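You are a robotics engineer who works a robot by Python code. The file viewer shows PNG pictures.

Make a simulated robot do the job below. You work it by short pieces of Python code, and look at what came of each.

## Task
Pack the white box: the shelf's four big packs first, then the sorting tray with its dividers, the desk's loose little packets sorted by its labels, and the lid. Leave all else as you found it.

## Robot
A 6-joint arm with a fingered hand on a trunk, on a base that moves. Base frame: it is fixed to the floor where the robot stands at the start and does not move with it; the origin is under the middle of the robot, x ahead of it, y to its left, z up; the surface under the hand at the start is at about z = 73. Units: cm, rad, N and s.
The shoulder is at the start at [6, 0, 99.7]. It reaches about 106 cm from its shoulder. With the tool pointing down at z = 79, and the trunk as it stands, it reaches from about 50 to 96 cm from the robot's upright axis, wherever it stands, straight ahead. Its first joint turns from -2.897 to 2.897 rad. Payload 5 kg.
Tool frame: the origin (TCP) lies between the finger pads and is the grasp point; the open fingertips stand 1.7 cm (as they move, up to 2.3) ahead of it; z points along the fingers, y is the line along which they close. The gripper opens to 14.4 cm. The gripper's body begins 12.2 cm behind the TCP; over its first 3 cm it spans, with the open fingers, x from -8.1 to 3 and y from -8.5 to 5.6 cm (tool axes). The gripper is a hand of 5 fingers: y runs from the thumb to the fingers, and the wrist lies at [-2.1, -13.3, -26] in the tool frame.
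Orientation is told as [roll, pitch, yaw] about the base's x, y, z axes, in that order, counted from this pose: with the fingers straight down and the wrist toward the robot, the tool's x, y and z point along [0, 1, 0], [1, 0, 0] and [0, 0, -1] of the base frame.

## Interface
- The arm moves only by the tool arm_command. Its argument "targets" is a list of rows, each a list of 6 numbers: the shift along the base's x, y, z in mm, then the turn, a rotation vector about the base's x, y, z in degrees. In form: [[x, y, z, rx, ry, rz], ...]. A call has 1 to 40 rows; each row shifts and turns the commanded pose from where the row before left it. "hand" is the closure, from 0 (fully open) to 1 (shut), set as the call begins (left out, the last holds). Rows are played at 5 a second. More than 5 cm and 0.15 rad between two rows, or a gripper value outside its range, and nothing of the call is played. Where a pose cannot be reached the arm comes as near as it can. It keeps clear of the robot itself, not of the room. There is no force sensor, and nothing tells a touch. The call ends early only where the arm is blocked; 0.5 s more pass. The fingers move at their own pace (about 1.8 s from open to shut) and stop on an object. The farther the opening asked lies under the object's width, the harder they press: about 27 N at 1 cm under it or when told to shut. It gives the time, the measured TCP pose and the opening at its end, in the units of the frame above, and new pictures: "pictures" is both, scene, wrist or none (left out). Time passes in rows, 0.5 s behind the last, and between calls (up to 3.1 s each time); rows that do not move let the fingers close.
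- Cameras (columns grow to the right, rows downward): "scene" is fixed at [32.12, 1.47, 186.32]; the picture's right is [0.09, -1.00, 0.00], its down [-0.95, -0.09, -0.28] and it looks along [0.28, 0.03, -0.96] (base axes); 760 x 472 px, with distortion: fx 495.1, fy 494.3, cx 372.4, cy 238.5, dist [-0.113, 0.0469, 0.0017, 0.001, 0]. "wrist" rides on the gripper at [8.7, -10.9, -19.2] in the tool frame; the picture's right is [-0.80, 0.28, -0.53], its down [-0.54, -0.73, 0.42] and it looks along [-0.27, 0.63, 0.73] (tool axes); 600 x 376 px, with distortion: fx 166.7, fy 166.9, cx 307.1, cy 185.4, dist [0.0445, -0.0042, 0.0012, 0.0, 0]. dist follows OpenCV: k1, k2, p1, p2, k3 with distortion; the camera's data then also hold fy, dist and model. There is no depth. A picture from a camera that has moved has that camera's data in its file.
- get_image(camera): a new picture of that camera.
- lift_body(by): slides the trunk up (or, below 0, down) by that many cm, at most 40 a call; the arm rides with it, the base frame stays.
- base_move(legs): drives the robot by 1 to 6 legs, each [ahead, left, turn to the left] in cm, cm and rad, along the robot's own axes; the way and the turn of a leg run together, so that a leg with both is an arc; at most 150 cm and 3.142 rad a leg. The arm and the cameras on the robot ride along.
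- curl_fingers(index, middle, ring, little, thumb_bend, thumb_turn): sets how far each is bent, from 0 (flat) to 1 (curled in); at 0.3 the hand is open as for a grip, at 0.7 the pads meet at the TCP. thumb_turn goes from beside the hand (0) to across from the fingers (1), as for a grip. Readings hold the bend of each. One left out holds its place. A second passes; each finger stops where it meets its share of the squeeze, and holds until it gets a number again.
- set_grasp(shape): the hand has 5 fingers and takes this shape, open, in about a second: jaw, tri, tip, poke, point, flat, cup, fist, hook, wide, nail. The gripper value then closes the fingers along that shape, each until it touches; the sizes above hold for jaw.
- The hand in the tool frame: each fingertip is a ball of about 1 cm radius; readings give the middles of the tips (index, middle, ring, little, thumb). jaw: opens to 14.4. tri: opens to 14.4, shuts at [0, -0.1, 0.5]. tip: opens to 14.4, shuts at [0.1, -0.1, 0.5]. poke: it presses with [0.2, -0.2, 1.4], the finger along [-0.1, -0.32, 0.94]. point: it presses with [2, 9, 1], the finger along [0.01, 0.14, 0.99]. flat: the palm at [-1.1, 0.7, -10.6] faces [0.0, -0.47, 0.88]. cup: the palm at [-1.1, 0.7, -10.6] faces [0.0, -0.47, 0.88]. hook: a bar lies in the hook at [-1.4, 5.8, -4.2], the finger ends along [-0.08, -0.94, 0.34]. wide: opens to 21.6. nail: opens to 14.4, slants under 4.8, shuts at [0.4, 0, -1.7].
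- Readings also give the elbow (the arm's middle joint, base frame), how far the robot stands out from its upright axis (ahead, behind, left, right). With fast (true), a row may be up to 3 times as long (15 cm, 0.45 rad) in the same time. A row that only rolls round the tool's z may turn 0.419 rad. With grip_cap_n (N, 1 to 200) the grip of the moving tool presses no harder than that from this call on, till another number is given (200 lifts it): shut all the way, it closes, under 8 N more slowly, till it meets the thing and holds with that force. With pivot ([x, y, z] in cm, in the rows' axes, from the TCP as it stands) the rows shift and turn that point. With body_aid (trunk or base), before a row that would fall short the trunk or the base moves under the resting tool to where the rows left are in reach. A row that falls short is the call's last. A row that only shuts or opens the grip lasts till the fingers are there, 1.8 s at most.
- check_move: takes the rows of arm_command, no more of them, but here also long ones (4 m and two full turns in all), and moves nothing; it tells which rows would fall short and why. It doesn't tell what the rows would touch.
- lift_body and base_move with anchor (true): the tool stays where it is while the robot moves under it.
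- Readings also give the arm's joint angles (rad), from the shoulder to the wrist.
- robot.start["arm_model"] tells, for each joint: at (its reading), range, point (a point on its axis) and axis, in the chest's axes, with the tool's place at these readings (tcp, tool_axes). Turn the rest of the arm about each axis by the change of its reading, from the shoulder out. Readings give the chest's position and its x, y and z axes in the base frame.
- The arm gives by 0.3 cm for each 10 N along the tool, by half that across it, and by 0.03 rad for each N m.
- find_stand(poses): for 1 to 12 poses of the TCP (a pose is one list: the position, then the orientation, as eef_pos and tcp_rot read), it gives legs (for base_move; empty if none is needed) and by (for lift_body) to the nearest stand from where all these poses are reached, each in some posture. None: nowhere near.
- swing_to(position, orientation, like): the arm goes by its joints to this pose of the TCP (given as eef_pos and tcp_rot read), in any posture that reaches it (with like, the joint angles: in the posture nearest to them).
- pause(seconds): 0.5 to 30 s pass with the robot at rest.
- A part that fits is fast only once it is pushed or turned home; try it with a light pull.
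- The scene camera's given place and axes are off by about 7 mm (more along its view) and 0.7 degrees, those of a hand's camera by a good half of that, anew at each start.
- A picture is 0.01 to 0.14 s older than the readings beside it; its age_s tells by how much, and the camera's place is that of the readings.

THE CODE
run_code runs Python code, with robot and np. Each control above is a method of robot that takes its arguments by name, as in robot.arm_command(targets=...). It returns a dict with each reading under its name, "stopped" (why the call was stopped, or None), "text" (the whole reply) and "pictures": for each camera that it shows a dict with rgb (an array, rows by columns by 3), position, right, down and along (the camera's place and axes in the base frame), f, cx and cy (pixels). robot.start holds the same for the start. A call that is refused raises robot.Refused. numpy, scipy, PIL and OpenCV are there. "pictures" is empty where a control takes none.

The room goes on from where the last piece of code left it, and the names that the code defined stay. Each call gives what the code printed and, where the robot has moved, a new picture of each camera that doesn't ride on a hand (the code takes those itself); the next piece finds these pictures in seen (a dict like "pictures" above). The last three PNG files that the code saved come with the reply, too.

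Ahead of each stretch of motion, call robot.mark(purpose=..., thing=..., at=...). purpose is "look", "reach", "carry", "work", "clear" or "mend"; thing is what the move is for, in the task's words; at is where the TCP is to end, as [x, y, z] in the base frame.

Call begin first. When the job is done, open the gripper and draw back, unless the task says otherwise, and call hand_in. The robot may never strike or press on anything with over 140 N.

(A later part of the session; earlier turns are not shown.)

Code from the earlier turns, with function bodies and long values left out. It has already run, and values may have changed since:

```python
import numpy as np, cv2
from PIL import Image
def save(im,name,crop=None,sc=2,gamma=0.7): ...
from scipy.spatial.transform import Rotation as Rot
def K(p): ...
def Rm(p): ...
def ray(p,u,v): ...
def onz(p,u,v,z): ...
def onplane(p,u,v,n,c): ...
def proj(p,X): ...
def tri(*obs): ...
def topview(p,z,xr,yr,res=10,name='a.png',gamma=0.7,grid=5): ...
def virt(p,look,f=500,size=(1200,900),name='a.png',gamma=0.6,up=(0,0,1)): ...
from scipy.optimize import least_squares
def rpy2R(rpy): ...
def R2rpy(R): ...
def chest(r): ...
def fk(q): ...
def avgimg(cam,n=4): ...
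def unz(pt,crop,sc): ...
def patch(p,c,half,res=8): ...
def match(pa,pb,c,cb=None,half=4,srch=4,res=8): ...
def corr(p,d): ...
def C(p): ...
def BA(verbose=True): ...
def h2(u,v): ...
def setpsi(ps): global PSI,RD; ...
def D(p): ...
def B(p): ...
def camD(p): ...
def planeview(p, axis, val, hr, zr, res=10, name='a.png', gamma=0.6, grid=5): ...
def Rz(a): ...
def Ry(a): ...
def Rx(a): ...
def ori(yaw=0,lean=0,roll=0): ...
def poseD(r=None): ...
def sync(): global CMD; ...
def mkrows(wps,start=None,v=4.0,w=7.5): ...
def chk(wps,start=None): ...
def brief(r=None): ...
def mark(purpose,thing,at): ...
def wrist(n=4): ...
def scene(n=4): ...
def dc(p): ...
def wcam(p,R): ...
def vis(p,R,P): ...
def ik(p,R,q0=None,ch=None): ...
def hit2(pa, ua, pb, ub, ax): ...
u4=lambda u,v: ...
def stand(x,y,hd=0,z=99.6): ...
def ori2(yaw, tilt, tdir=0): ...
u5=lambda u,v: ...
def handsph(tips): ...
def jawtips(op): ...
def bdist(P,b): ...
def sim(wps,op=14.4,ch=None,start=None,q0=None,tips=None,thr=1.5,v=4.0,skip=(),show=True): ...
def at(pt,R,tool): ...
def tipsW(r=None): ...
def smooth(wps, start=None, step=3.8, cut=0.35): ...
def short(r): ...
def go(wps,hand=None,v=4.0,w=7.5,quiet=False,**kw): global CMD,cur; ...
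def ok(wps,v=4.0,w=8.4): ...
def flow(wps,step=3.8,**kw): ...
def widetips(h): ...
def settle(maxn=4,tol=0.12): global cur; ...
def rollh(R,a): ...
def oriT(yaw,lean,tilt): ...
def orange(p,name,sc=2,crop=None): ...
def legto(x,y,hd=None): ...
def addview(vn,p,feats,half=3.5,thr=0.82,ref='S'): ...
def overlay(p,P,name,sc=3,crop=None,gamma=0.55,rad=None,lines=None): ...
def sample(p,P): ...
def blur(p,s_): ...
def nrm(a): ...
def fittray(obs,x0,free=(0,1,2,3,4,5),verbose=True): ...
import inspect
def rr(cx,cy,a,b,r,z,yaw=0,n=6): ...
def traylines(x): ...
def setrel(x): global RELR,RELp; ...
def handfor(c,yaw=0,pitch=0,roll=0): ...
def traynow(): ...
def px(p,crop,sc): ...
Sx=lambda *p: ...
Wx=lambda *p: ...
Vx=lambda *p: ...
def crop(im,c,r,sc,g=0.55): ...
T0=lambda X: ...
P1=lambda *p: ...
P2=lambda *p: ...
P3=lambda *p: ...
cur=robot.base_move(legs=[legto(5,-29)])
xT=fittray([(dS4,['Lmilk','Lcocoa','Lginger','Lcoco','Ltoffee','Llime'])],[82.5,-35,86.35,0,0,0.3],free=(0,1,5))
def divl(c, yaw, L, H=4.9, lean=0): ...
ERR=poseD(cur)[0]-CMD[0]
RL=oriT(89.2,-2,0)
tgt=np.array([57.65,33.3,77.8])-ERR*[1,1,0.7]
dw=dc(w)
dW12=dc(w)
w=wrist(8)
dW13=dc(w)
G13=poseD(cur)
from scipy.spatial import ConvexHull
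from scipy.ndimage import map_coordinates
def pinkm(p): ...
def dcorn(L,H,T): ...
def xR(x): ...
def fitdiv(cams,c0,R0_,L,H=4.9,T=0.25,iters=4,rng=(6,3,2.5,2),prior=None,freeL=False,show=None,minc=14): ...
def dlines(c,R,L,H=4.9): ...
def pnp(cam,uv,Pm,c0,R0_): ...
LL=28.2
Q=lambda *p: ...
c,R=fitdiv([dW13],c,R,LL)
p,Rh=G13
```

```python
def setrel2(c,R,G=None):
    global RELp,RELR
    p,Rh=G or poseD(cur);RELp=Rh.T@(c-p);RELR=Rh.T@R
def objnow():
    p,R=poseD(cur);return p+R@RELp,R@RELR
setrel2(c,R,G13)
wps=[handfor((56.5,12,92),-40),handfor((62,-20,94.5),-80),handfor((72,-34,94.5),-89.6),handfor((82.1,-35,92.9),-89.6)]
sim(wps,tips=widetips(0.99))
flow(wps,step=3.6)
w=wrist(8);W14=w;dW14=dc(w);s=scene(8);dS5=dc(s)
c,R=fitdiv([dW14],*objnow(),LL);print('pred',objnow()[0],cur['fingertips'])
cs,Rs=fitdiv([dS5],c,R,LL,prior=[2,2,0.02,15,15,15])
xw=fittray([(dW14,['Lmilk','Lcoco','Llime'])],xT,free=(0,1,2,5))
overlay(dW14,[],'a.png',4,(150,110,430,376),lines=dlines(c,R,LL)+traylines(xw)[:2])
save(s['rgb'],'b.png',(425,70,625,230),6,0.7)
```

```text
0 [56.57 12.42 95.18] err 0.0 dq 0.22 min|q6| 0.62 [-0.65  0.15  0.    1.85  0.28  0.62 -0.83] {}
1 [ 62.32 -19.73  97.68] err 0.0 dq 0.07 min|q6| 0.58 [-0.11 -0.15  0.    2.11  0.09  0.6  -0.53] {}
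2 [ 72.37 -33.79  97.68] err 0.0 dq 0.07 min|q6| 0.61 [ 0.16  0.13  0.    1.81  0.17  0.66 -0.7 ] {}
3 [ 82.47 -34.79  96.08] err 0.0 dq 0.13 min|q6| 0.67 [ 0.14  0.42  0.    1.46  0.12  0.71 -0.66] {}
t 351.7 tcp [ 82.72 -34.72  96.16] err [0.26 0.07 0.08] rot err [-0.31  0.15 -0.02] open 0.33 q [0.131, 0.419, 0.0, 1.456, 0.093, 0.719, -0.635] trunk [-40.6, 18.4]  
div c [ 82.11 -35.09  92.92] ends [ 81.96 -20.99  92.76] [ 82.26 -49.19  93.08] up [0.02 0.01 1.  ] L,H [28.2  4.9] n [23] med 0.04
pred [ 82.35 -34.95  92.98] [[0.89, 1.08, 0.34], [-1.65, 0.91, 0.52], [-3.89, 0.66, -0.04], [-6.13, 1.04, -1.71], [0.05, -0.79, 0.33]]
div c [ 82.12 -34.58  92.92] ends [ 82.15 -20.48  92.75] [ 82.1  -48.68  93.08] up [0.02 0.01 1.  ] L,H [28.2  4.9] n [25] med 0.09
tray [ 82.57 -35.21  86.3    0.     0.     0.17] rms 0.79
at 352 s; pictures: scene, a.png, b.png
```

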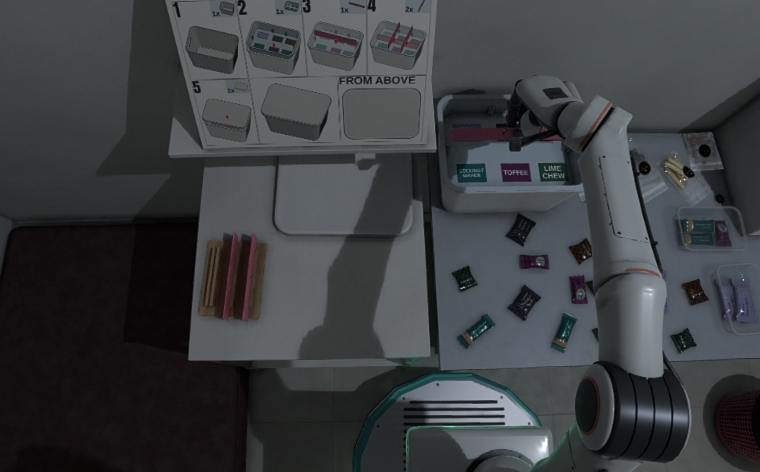

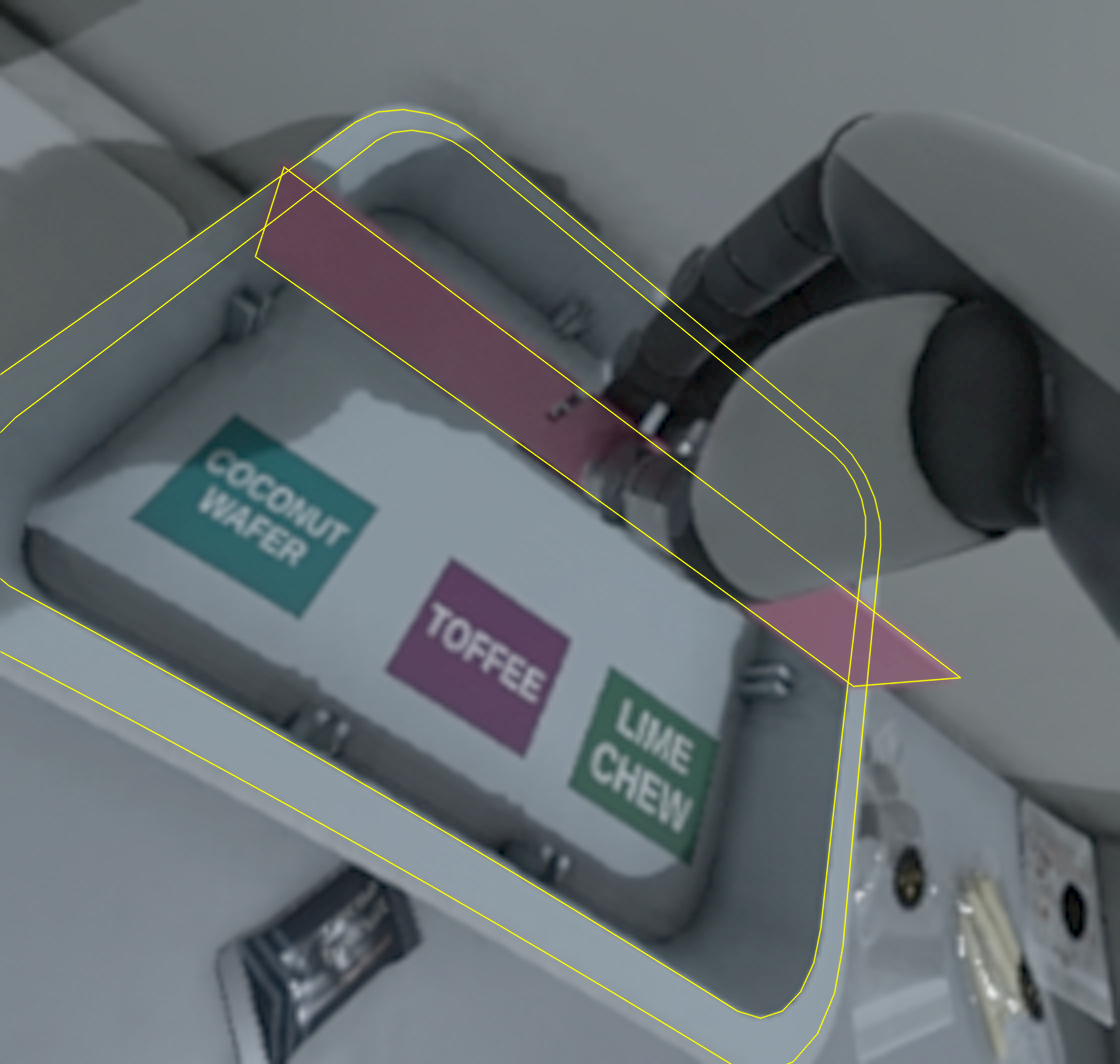

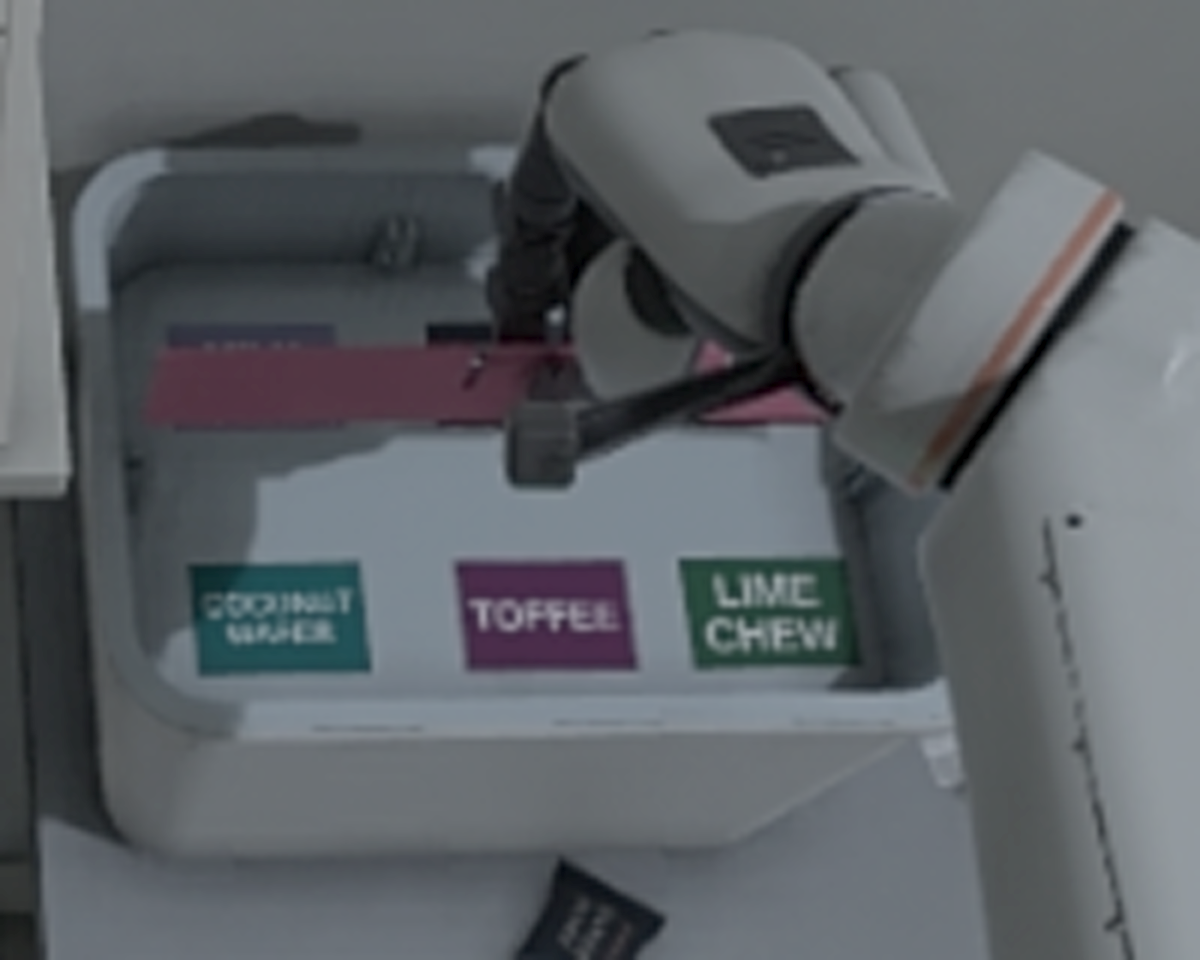

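```python
src=inspect.getsource(fitdiv).replace('ins<22','ins<minc-2').replace('minc=14','minc=11');exec(src)
c,R=fitdiv([dW14],*objnow(),LL);p,Rh=poseD(cur);print('in tool',Rh.T@(c-p),(Rh.T@R).round(3))
def zoom(p,X,r=14,sc=16,marks=(),lines=()):
    u=proj(p,np.array(X,float)).round().astype(int);o=crop(p['rgb'],u,r,sc).copy();f=lambda Y:(np.atleast_2d(proj(p,Y))-(u-r)+.5)*sc-.5
    for Y in marks: cv2.drawMarker(o,tuple(f(np.array(Y,float))[0].round().astype(int)),(255,0,0),0,11,1)
    for L_ in lines: cv2.polylines(o,[(f(np.array(L_,float))*16).round().astype(np.int32)],False,(255,255,0),1,cv2.LINE_AA,4)
    return o
def TW(x,P): return np.array(P,float)@xR(np.array(x)).T+np.array(x)[:3]
def riblines(x,end,h=2.45,d=0.36):
    if end in'LR':
        sg=1 if end=='L' else -1
        return [TW(x,[[a,sg*14.65,h],[a,sg*13.82,h],[a,sg*13.82,0]]) for a in(-d,d)]
    sg=-1 if end[0]=='n' else 1;y=2.8 if end[1]=='1' else -6.1
    return [TW(x,[[sg*10.35,y+a,h],[sg*9.58,y+a,h],[sg*9.58,y+a,0]]) for a in(-d,d)]
def ribsheet(p,x,ends,name,extra=(),r=14,sc=16):
    Image.fromarray(np.vstack([np.hstack([zoom(p,riblines(x,e)[0][1],r,sc,lines=(riblines(x,e)+list(extra) if k else [])) for e in ends]) for k in(0,1)])).save(name)
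w=wrist(16);W14=w;dW14=dc(w)
ribsheet(dW14,xw,['L','R','n1','n2'],'a.png',r=12,sc=14)
```

```text
div c [ 82.25 -34.87  92.86] ends [ 82.36 -20.78  92.48] [ 82.13 -48.97  93.25] up [0.02 0.03 1.  ] L,H [28.2  4.9] n [69] med 0.12
in tool [-0.05 -0.61  3.28] [[-0.99 -0.12  0.01]
 [-0.12  0.99  0.06]
 [-0.02  0.05 -1.  ]]
at 352 s; pictures: a.png
```

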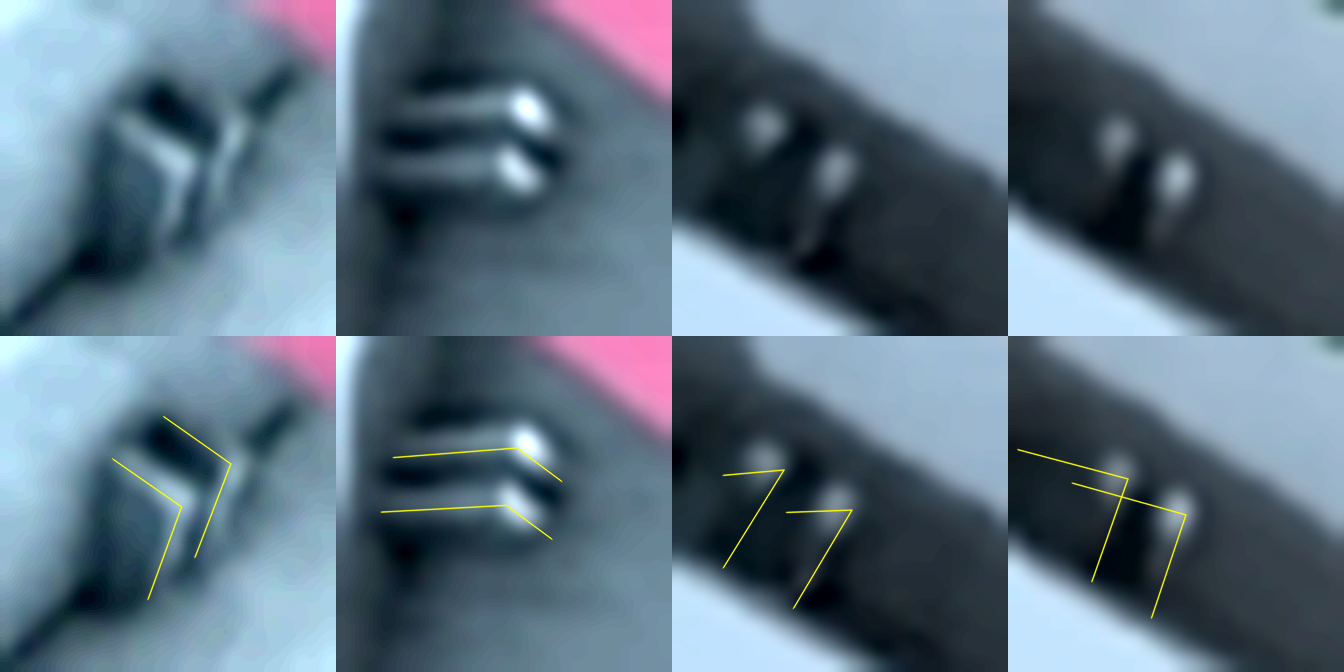

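```python
NL=['Lcoco','Ltoffee','Llime']
xw2=fittray([(dW14,NL)],xw,free=(0,1,2,5))
# rib top centres seen in this view (on z of the label fit + 2.45)
uL=proj(dW14,TW(xw,[[0,14.2,2.45]])[0])+np.array([8,-9])/14;uR=proj(dW14,TW(xw,[[0,-14.2,2.45]])[0])+np.array([4,-6])/14
GAP=np.array([(onz(dW14,*u,xw2[2]+2.45)-xw2[:3])@xR(xw2) for u in(uL,uR)]);print(GAP)
setrel2(c,R)
g=TW(xw2,GAP);print(g);gy=np.degrees(np.arctan2(*(g[1]-g[0])[[1,0]]));gc=g.mean(0);gc[1]=-35.08;print(gy,gc)
def movediv(c_t,R_t,v=1.5,**kw):
    # move by the difference between wanted and seen pose
    c_,R_=objnow();dR=R_t@R_.T;p,Rh=poseD(cur);pn=c_t+dR@(p-c_);return (CMD[0]+pn-p,dR@CMD[1],v)
go([movediv(gc+[-0.38,0,0.8],Rz(gy))])
def look(L,labels=NL,n=10):
    global dw,xw2,c,R
    dw=dc(wrist(n));c,R=fitdiv([dw],*objnow(),L,rng=(3,2.5,2,2));setrel2(c,R);xw2=fittray([(dw,labels)],xw2,free=(0,1,2,5))
look(LL);g=TW(xw2,GAP);print(g)
ribsheet(dw,xw2,['L','R'],'a.png',extra=[np.linspace(c-R[:,0]*LL/2,c+R[:,0]*LL/2,30)],r=14,sc=16)
```

```text
tray [ 82.57 -35.21  86.29   0.     0.     0.21] rms 0.39
[[  0.15  14.22   2.45]
 [  0.09 -14.26   2.45]]
[[ 82.66 -20.99  88.74]
 [ 82.71 -49.47  88.74]]
-89.90920459427754 [ 82.69 -35.08  88.74]
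t 352.8 tcp [ 82.58 -35.01  92.59] err [ 0.11  0.07 -0.18] rot err [ 0.16  0.05 -0.04] open 0.33 q [0.154, 0.438, 0.0, 1.527, 0.26, 0.62, -0.749] trunk [-40.6, 18.4]  
div c [ 82.3  -35.01  89.16] ends [ 82.44 -20.92  88.95] [ 82.16 -49.11  89.36] up [0.   0.01 1.  ] L,H [28.2  4.9] n [67] med 0.11
tray [ 82.51 -35.27  86.32   0.     0.     0.15] rms 0.47
[[ 82.63 -21.05  88.77]
 [ 82.64 -49.53  88.77]]
at 353 s; pictures: scene, a.png
```

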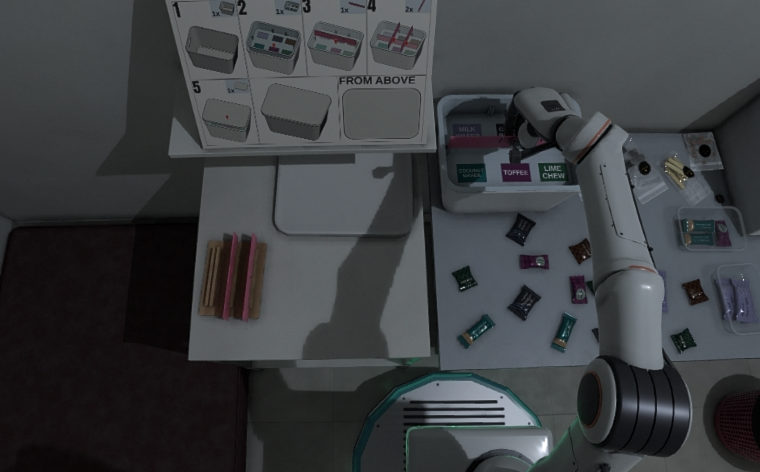

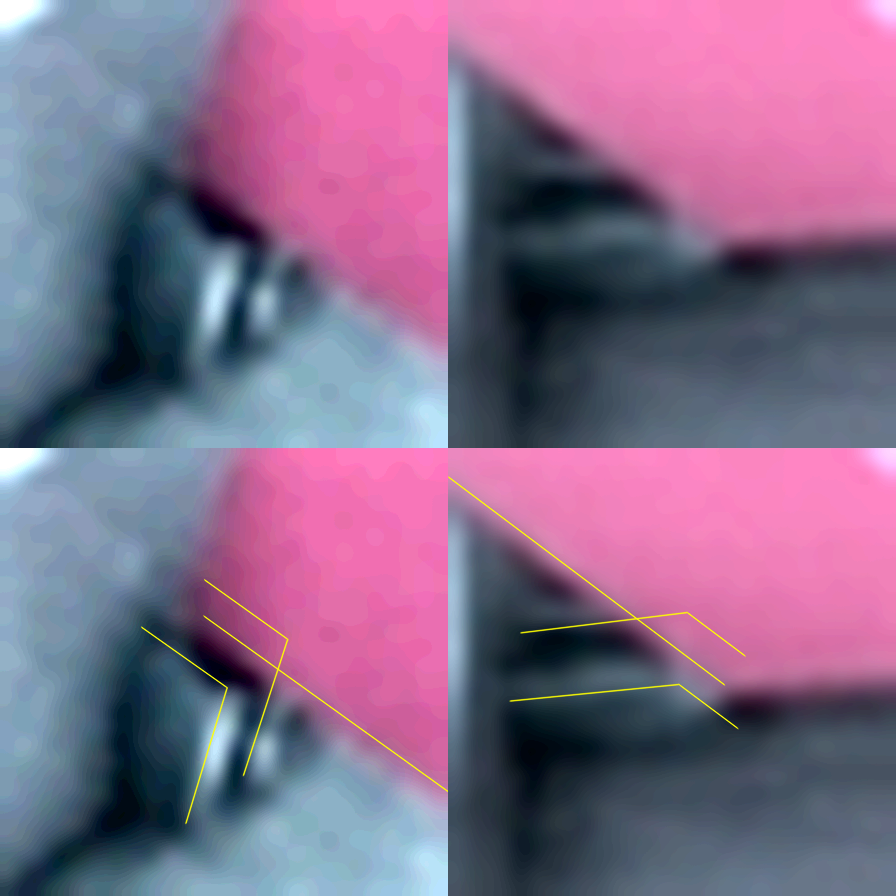

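```python
gy=np.degrees(np.arctan2(*(g[1]-g[0])[[1,0]]));gc=g.mean(0);gc[1]=-35.1
rel0=(RELp.copy(),RELR.copy())
go([movediv(gc+[-0.17,0,0.4],Rz(gy),0.3),movediv(gc+[0.06,0,-0.15],Rz(gy),0.3),movediv(gc+[0.03,0,-0.9],Rz(gy),0.4)])
print('pred',objnow()[0]);look(LL);print('slip',RELp-rel0[0],Rot.from_matrix(RELR@rel0[1].T).as_rotvec(degrees=True),cur['fingertips'])
ribsheet(dw,xw2,['L','R'],'a.png',extra=[np.linspace(c-R[:,0]*LL/2,c+R[:,0]*LL/2,30)],r=14,sc=16)
```

```text
t 354.7 tcp [ 83.02 -35.26  91.48] err [ 0.2  -0.05 -0.  ] rot err [-0.26  0.11 -0.22] open 0.26 q [0.162, 0.463, 0.0, 1.522, 0.305, 0.611, -0.792] trunk [-40.6, 18.4]  
pred [ 82.75 -35.24  88.04]
div c [ 82.54 -35.3   88.1 ] ends [ 82.54 -21.2   88.33] [ 82.54 -49.4   87.87] up [-0.   -0.02  1.  ] L,H [28.2  4.9] n [67] med 0.11
tray [ 82.54 -35.36  86.28   0.     0.     0.16] rms 0.45
slip [-0.03 -0.22 -0.07] [-0.31  1.33 -0.08] [[0.89, 1.08, 0.34], [-1.65, 0.91, 0.52], [-3.89, 0.66, -0.04], [-6.13, 1.04, -1.71], [0.1, -0.83, 0.33]]
at 355 s; pictures: scene, a.png
```

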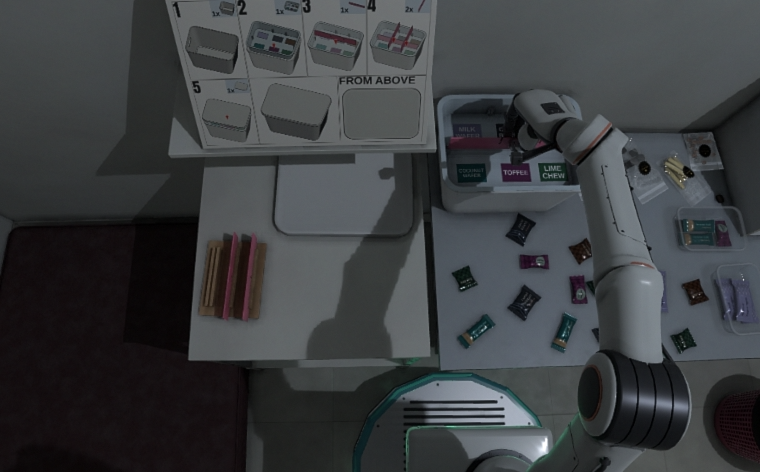

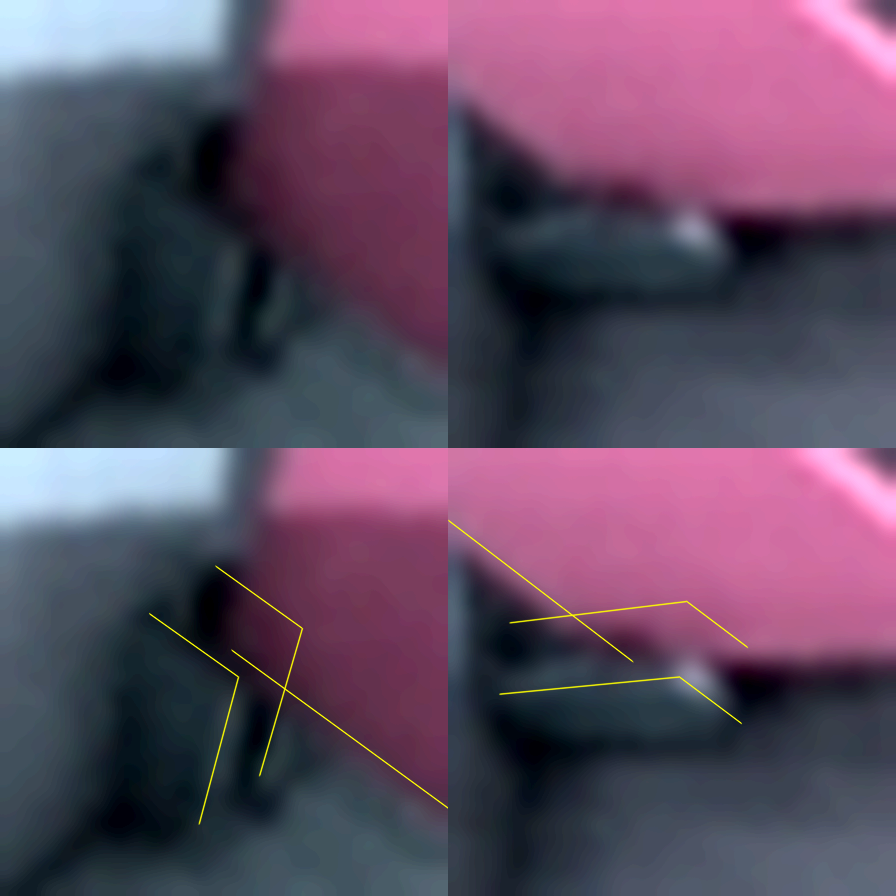

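```python
dw=dc(wrist(16));print(dw['position'])
ribsheet(dw,xw2,['f1','n1','n2'],'a.png',r=12,sc=16)
planeview(dw,0,82.45,(-38,-26),(86,95),70,'b.png',0.5,grid=1)
o=topview(dw,xw2[2]+2.45,(70,76),(-44,-29),70,'c.png',0.4,grid=1)
```

```text
[ 69.88 -28.61 110.08]
at 355 s; pictures: a.png, b.png, c.png
```

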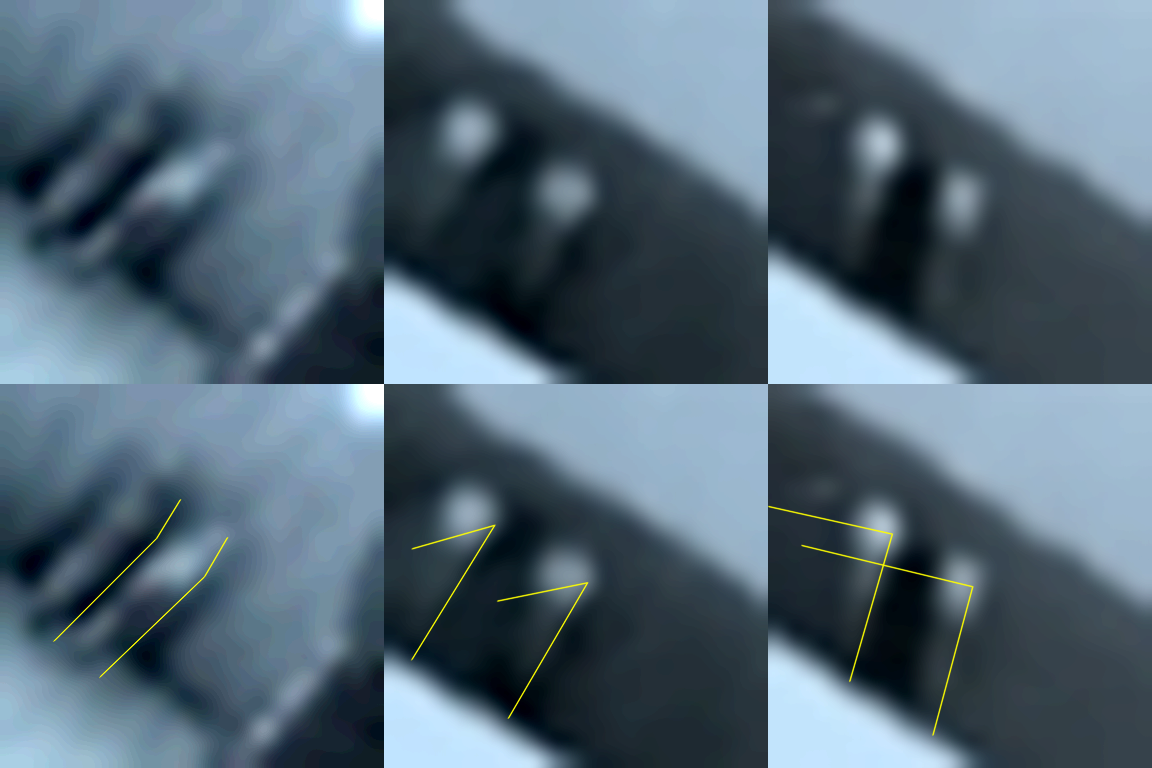

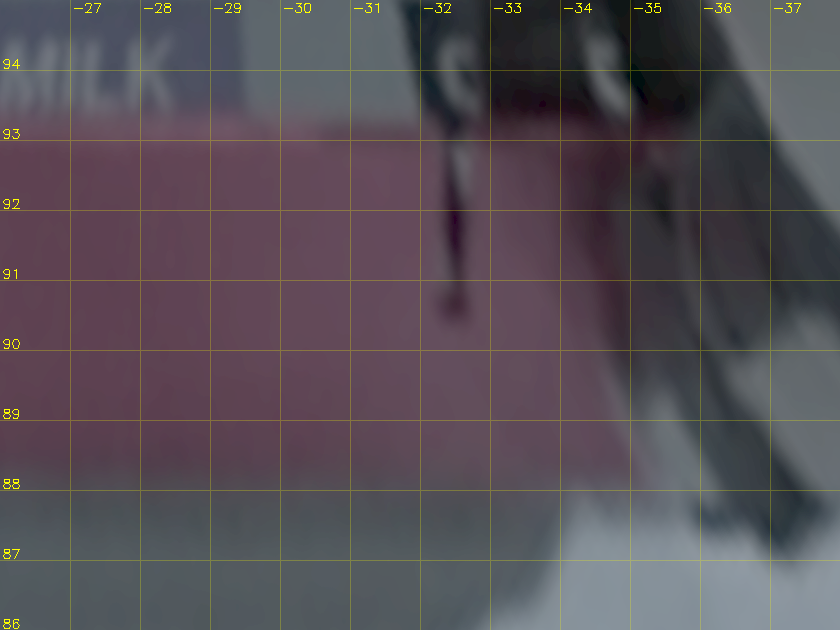

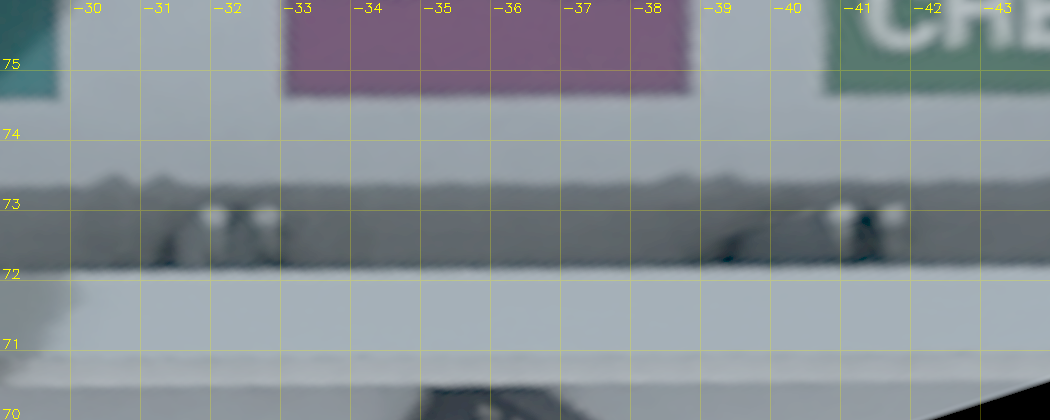

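```python
c_,R_=objnow();mark('work','long divider',poseD(cur)[0]+[0,0.14,-1.9])
go([movediv([c_[0]+0.03,c_[1]+0.16,86.2],Rz(gy),0.55)])
print('pred',objnow()[0]);look(LL)
planeview(dw,0,82.47,(-52,-18),(85,94),36,'b.png',0.5,grid=1)
```

```text
t 355.9 tcp [ 82.91 -35.01  89.67] err [ 0.05 -0.01  0.09] rot err [0.24 0.25 0.12] open 0.25 q [0.155, 0.478, 0.0, 1.541, 0.33, 0.571, -0.81] trunk [-40.6, 18.4]  
pred [ 82.41 -35.07  86.29]
div c [ 82.43 -35.12  86.62] ends [ 82.08 -21.03  86.93] [ 82.78 -49.21  86.31] up [-0.01 -0.02  1.  ] L,H [28.2  4.9] n [42] med 0.08
tray [ 82.6  -35.18  86.34   0.     0.     0.21] rms 0.42
at 356 s; pictures: scene, b.png
```

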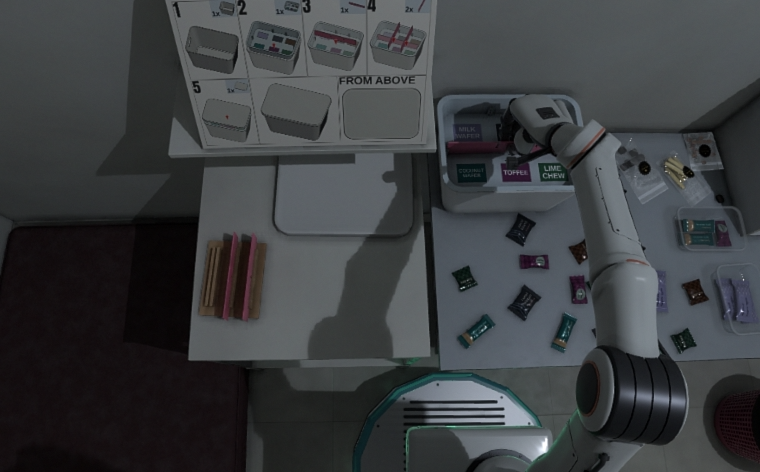

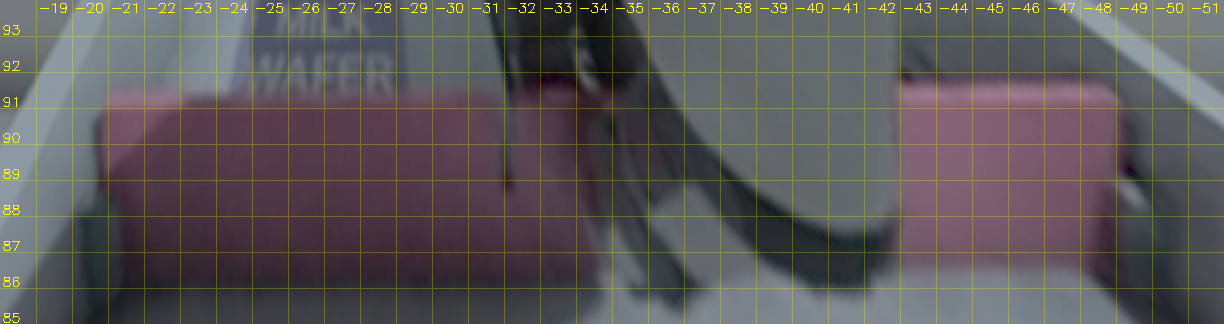

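```python
LS=19.9;Q=lambda *p:px(p,(150,110),4)
SH={}
for k,(a,b) in dict(M=((250,482),(704,739)),R=((143,616),(669,880))).items():
    A_,B_=onz(dW13,*Q(*a),78.85),onz(dW13,*Q(*b),78.85);print(k,A_,B_,np.linalg.norm(A_-B_));SH[k]=(A_,B_)
s=scene(10);ds=dc(s)
for k in SH:
    A_,B_=SH[k];c0=(A_+B_)/2+[-0.5,0.75,-4.9];yw=np.degrees(np.arctan2(*(B_-A_)[[1,0]]))
    cs,Rs=fitdiv([ds],c0,Rz(yw),LS,prior=[2,2,0.02,15,0.1,15]);print(' top',cs+Rs[:,2]*4.9)
```

```text
M [47.54 28.48 78.85] [67.45 27.18 78.85] 19.95318650603446
R [47.27 24.13 78.85] [67.1  22.78 78.85] 19.871381641793143
div c [57.16 29.14 73.95] ends [47.23 29.81 74.03] [67.08 28.47 73.88] up [-0.   -0.12  0.99] L,H [19.9  4.9] n [76] med 0.13
 top [57.15 28.55 78.82]
div c [56.9  24.58 73.95] ends [46.97 25.28 74.  ] [66.82 23.89 73.9 ] up [-0.   -0.08  1.  ] L,H [19.9  4.9] n [76] med 0.14
 top [56.89 24.19 78.84]
at 356 s; pictures: none, as the robot has not moved
```

```python
p,R=CMD
mark('clear','long divider',p+[-2,0,7])
go([(p+[0,0,0.1],R,0.1)],hand=0.9,quiet=True)
A_,B_=SH['M'];u=(B_-A_)/np.linalg.norm(B_-A_);yw=np.degrees(np.arctan2(u[1],u[0]))
RS=oriT(90+yw+4.5,3,6);gp=(A_+B_)/2-5.5*u+[0,0.45+0.18+0.15,-1.7];pS=at(gp,RS,(0,0,0.45))[0];print(gp,pS)
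wps=[(p+[0,0,4],R),(p+[-4,1,8],R),((62,-20,97),ori(30,0)),((54,10,91),RS),(pS+[0,-1,8.5],RS),(pS+[0,0,3.8],RS)]
sim(wps,tips=widetips(0.9),skip=('rackM','rackR'))
mark('reach','short divider',pS)
flow(wps,hand=0.915)
dw=dc(wrist(6));s=scene(8);ds=dc(s);S6=s;dS6=ds
print(tipsW())
overlay(dw,tipsW(),'a.png',4,(150,110,430,376),rad=1,lines=[np.array(SH[k]) for k in SH])
topview(ds,88.8,(68,97),(-54,-16),30,'b.png',0.8,grid=0)
```

```text
[52.   28.97 77.15] [51.96 28.94 77.6 ]
0 [ 82.85 -35.    93.58] err 0.0 dq 0.08 min|q6| 0.65 [ 0.16  0.44  0.    1.5   0.25  0.65 -0.76] {}
1 [ 78.85 -34.    97.58] err 0.0 dq 0.07 min|q6| 0.67 [ 0.15  0.3   0.    1.6   0.21  0.69 -0.74] {}
2 [ 62. -20.  97.] err 0.0 dq 0.09 min|q6| 0.70 [-0.03 -0.08  0.    2.05  0.31  0.77 -1.04] {}
3 [54. 10. 91.] err 0.0 dq 0.11 min|q6| 0.77 [-0.54  0.21  0.    1.87  0.59  0.92 -1.88] {}
4 [51.96 27.94 86.1 ] err 0.0 dq 0.08 min|q6| 0.70 [-0.83  0.51  0.    1.57  0.59  0.7  -1.55] {}
5 [51.96 28.94 81.4 ] err 0.0 dq 0.05 min|q6| 0.63 [-0.84  0.59  0.    1.58  0.69  0.63 -1.62] {}
t 361.7 tcp [51.73 29.15 81.43] err [-0.22  0.21  0.03] rot err [-0.05  0.51  0.14] open 1.85 q [-0.845, 0.597, 0.0, 1.566, 0.682, 0.641, -1.613] trunk [-40.6, 18.4]  
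[[50.85 31.07 80.86]
 [53.37 31.07 81.14]
 [55.55 31.21 81.89]
 [57.55 31.49 83.74]
 [51.81 27.02 80.89]]
at 362 s; pictures: scene, a.png, b.png
```

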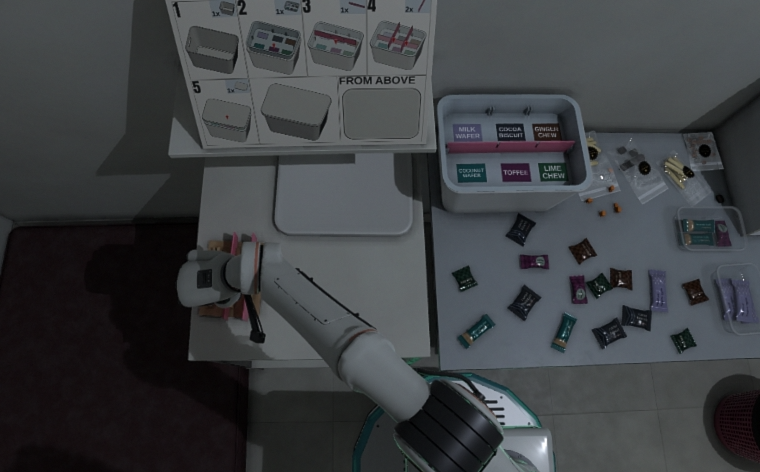

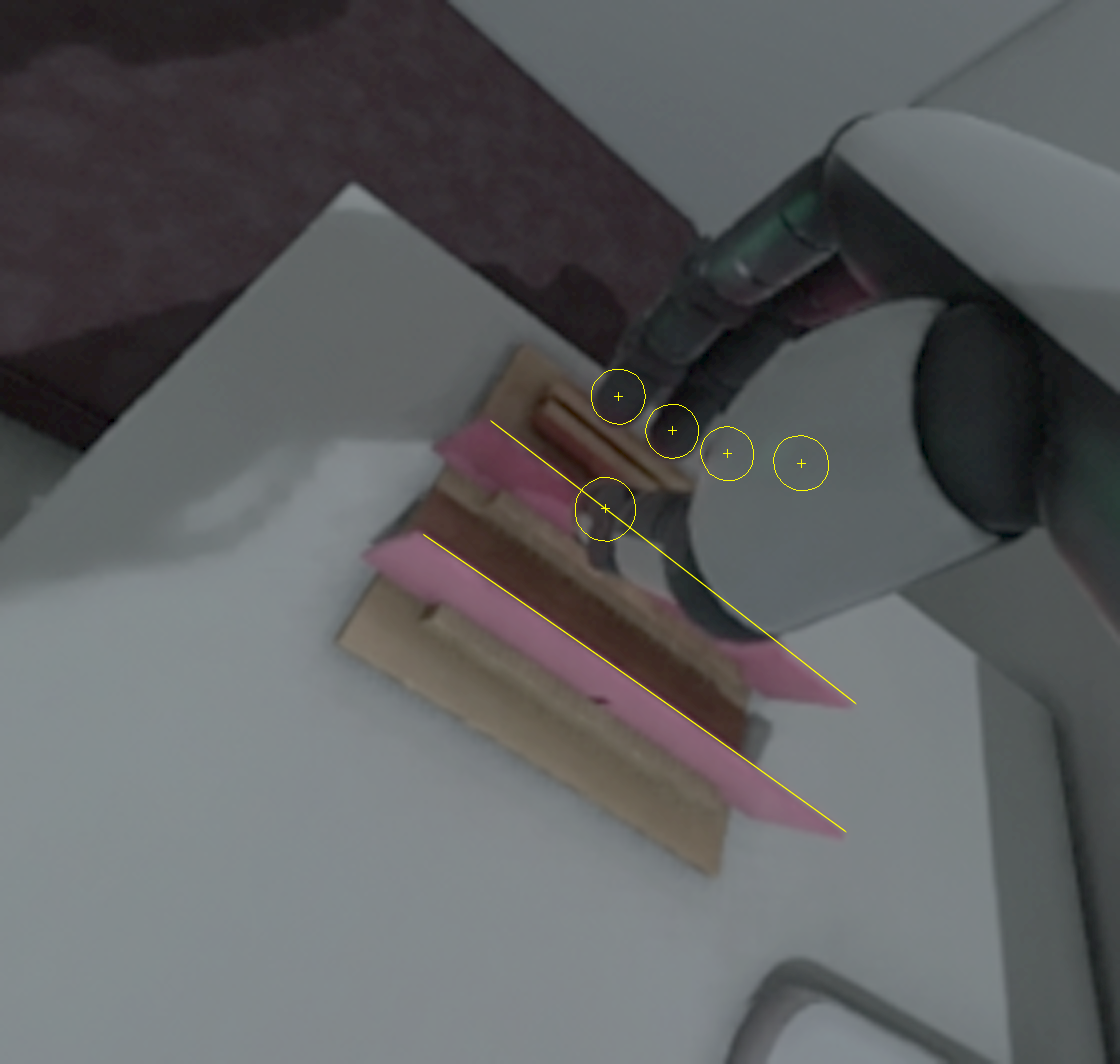

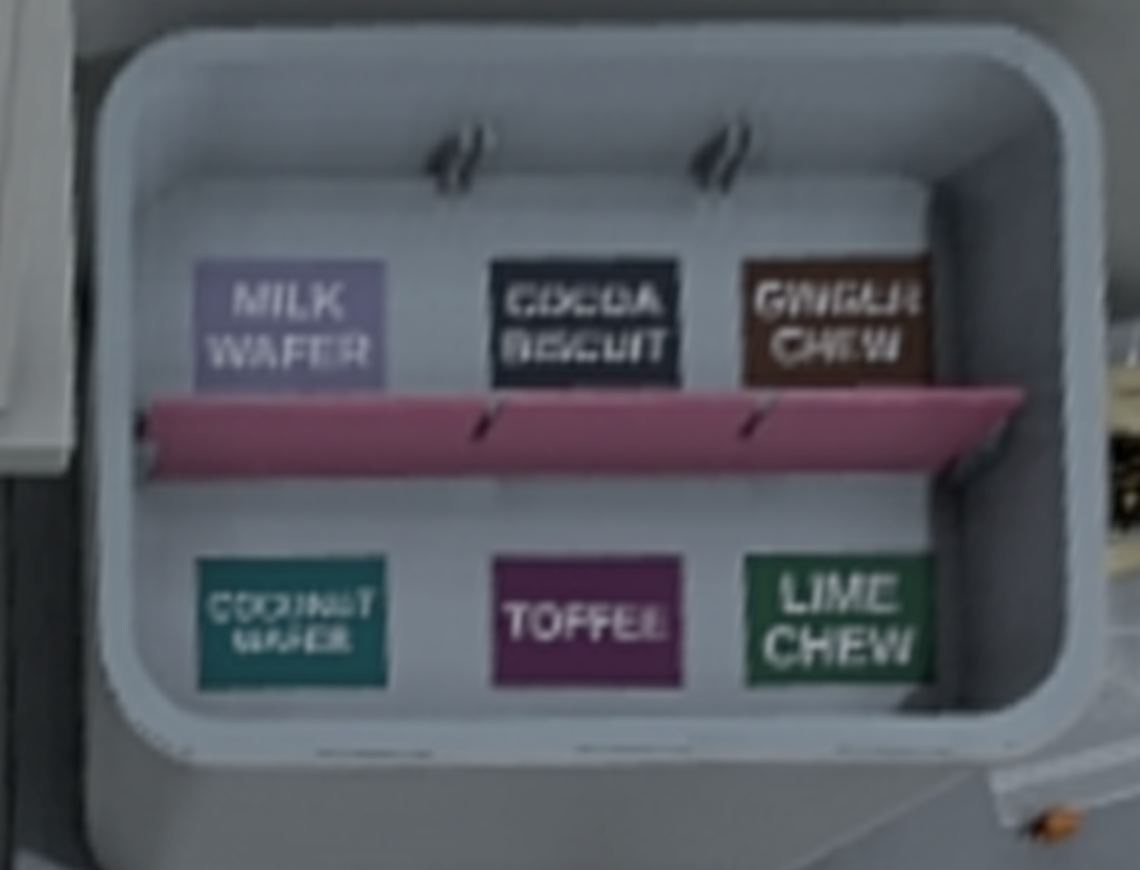

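```python
cL,RL_=fitdiv([dS6],np.array([82.5,-35,86.35]),Rz(-89.7),LL,prior=[2,2,0.02,15,0.1,0.1]);print('long top',cL+RL_[:,2]*4.9)
t_=pS+[0.15,-0.15,0]
go([(t_,RS,1.3)],quiet=True)
go([(None,None)],hand=1.0,grip_cap_n=20);print(cur['fingertips'])
mark('carry','short divider',(77,-32,90))
go([(t_+[0,0,2.4],RS,0.8),(t_+[0,0,7],RS,2.3)]);print(cur['fingertips'])
dw=dc(wrist(8));W15=dw;G15=poseD(cur)
c0=(A_+B_)/2+[0,0.5,-4.9+7];c,R=fitdiv([dw],c0,Rz(yw),LS,rng=(7,5,3,2,2),iters=5)
p,Rh=G15;print('in tool',Rh.T@(c-p),(Rh.T@R).round(3))
overlay(dw,[],'a.png',4,(150,110,430,376),lines=dlines(c,R,LS))
```

```text
div c [ 82.52 -34.78  86.35] ends [ 82.43 -20.68  86.21] [ 82.61 -48.88  86.49] up [-0.    0.01  1.  ] L,H [28.2  4.9] n [98] med 0.1
long top [ 82.52 -34.74  91.25]
t 364.0 tcp [52.07 29.12 77.72] err [-0.04  0.33  0.12] rot err [0.07 0.16 0.23] open 0.1 q [-0.84, 0.653, 0.0, 1.581, 0.799, 0.588, -1.719] trunk [-40.6, 18.4]  
[[0.79, 0.93, 0.58], [-1.67, 0.85, 0.37], [-3.91, 0.59, -0.01], [-6.11, 0.77, -1.68], [0.01, -0.91, 0.36]]
t 365.6 tcp [52.12 28.93 84.71] err [0.01 0.13 0.11] rot err [-0.33  0.21  0.01] open 0.01 q [-0.841, 0.553, 0.0, 1.545, 0.593, 0.691, -1.541] trunk [-40.6, 18.4]  
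[[0.79, 0.93, 0.58], [-1.64, 0.73, 0.47], [-3.97, 0.52, 0.05], [-6.14, 0.71, -1.66], [0.01, -0.91, 0.36]]
div c [57.32 27.8  81.19] ends [47.42 28.79 81.17] [67.22 26.81 81.21] up [-0.    0.01  1.  ] L,H [19.9  4.9] n [49] med 0.09
in tool [-4.8  -1.38  3.97] [[-0.99 -0.11 -0.1 ]
 [-0.12  0.99  0.06]
 [ 0.09  0.07 -0.99]]
at 366 s; pictures: scene, a.png
```

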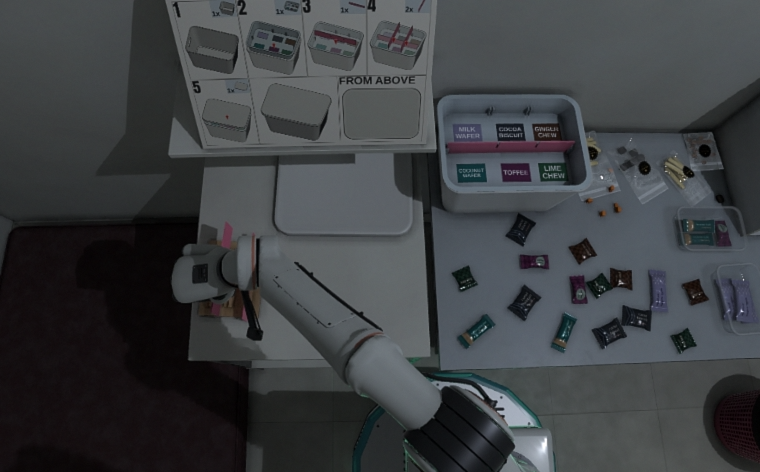

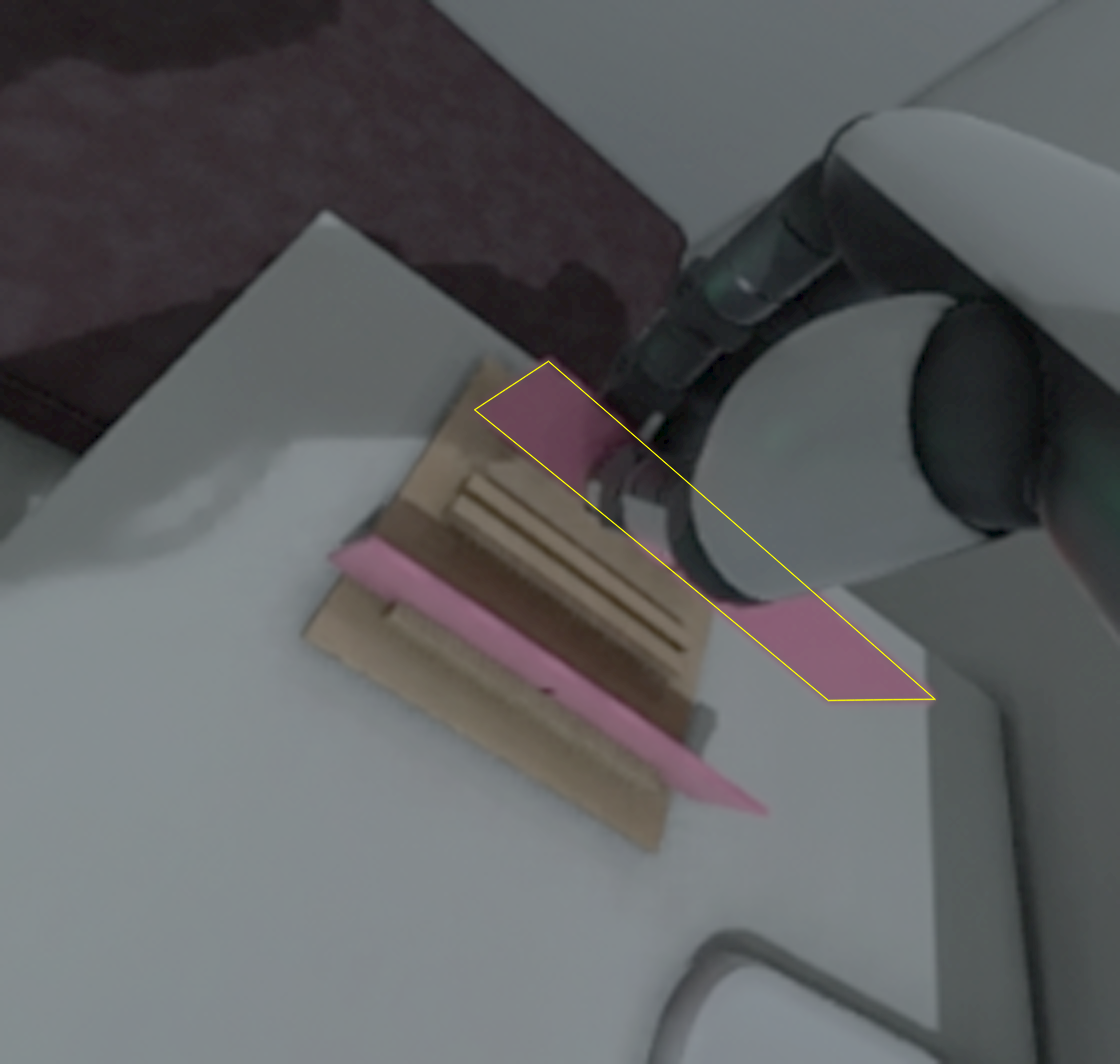

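```python
setrel2(c,R,G15)
wps=[handfor((57.5,8,93),-3),handfor((64,-24,95),0),handfor((73,-32,94.8),0.3),handfor((82.4,-32.4,92.9),0.3)]
sim(wps,tips=widetips(0.99))
flow(wps,step=3.6)
dw=dc(wrist(12));s=scene(8);ds=dc(s)
print('pred',objnow()[0],cur['fingertips'])
xw2=fittray([(dw,['Ltoffee','Llime'])],xw2,free=(0,1,2,5))
overlay(dw,[],'a.png',4,(150,110,430,376),lines=dlines(*objnow(),LS)+traylines(xw2)[:2])
save(s['rgb'],'b.png',(425,70,625,230),6,0.7)
```

```text
0 [52.26  8.83 96.54] err 0.0 dq 0.09 min|q6| 0.72 [-0.53  0.12  0.    1.85  0.49  1.07 -1.87] {}
1 [ 58.72 -23.45  98.54] err 0.0 dq 0.09 min|q6| 1.13 [ 0.17  0.17  0.    1.74  0.18  1.72 -2.62] {}
2 [ 67.72 -31.47  98.34] err 0.0 dq 0.12 min|q6| 1.77 [ 0.27  0.48  0.    1.33  0.05  1.93 -2.72] {}
3 [ 77.12 -31.87  96.44] err 0.0 dq 0.20 min|q6| 1.96 [ 0.23  0.82  0.    0.83 -0.01  2.07 -2.68] {}
t 370.4 tcp [ 77.3  -31.93  96.53] err [ 0.18 -0.05  0.09] rot err [ 0.21  0.7  -0.16] open 0.01 q [0.23, 0.827, 0.0, 0.812, -0.023, 2.091, -2.67] trunk [-40.6, 18.4]  
pred [ 82.54 -32.45  92.92] [[0.79, 0.93, 0.58], [-1.63, 0.79, 0.42], [-3.77, 0.6, -0.01], [-6.14, 0.71, -1.66], [0.01, -0.91, 0.36]]
tray [ 82.95 -35.94  86.24   0.     0.     0.55] rms 0.4
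at 370 s; pictures: scene, a.png, b.png
```

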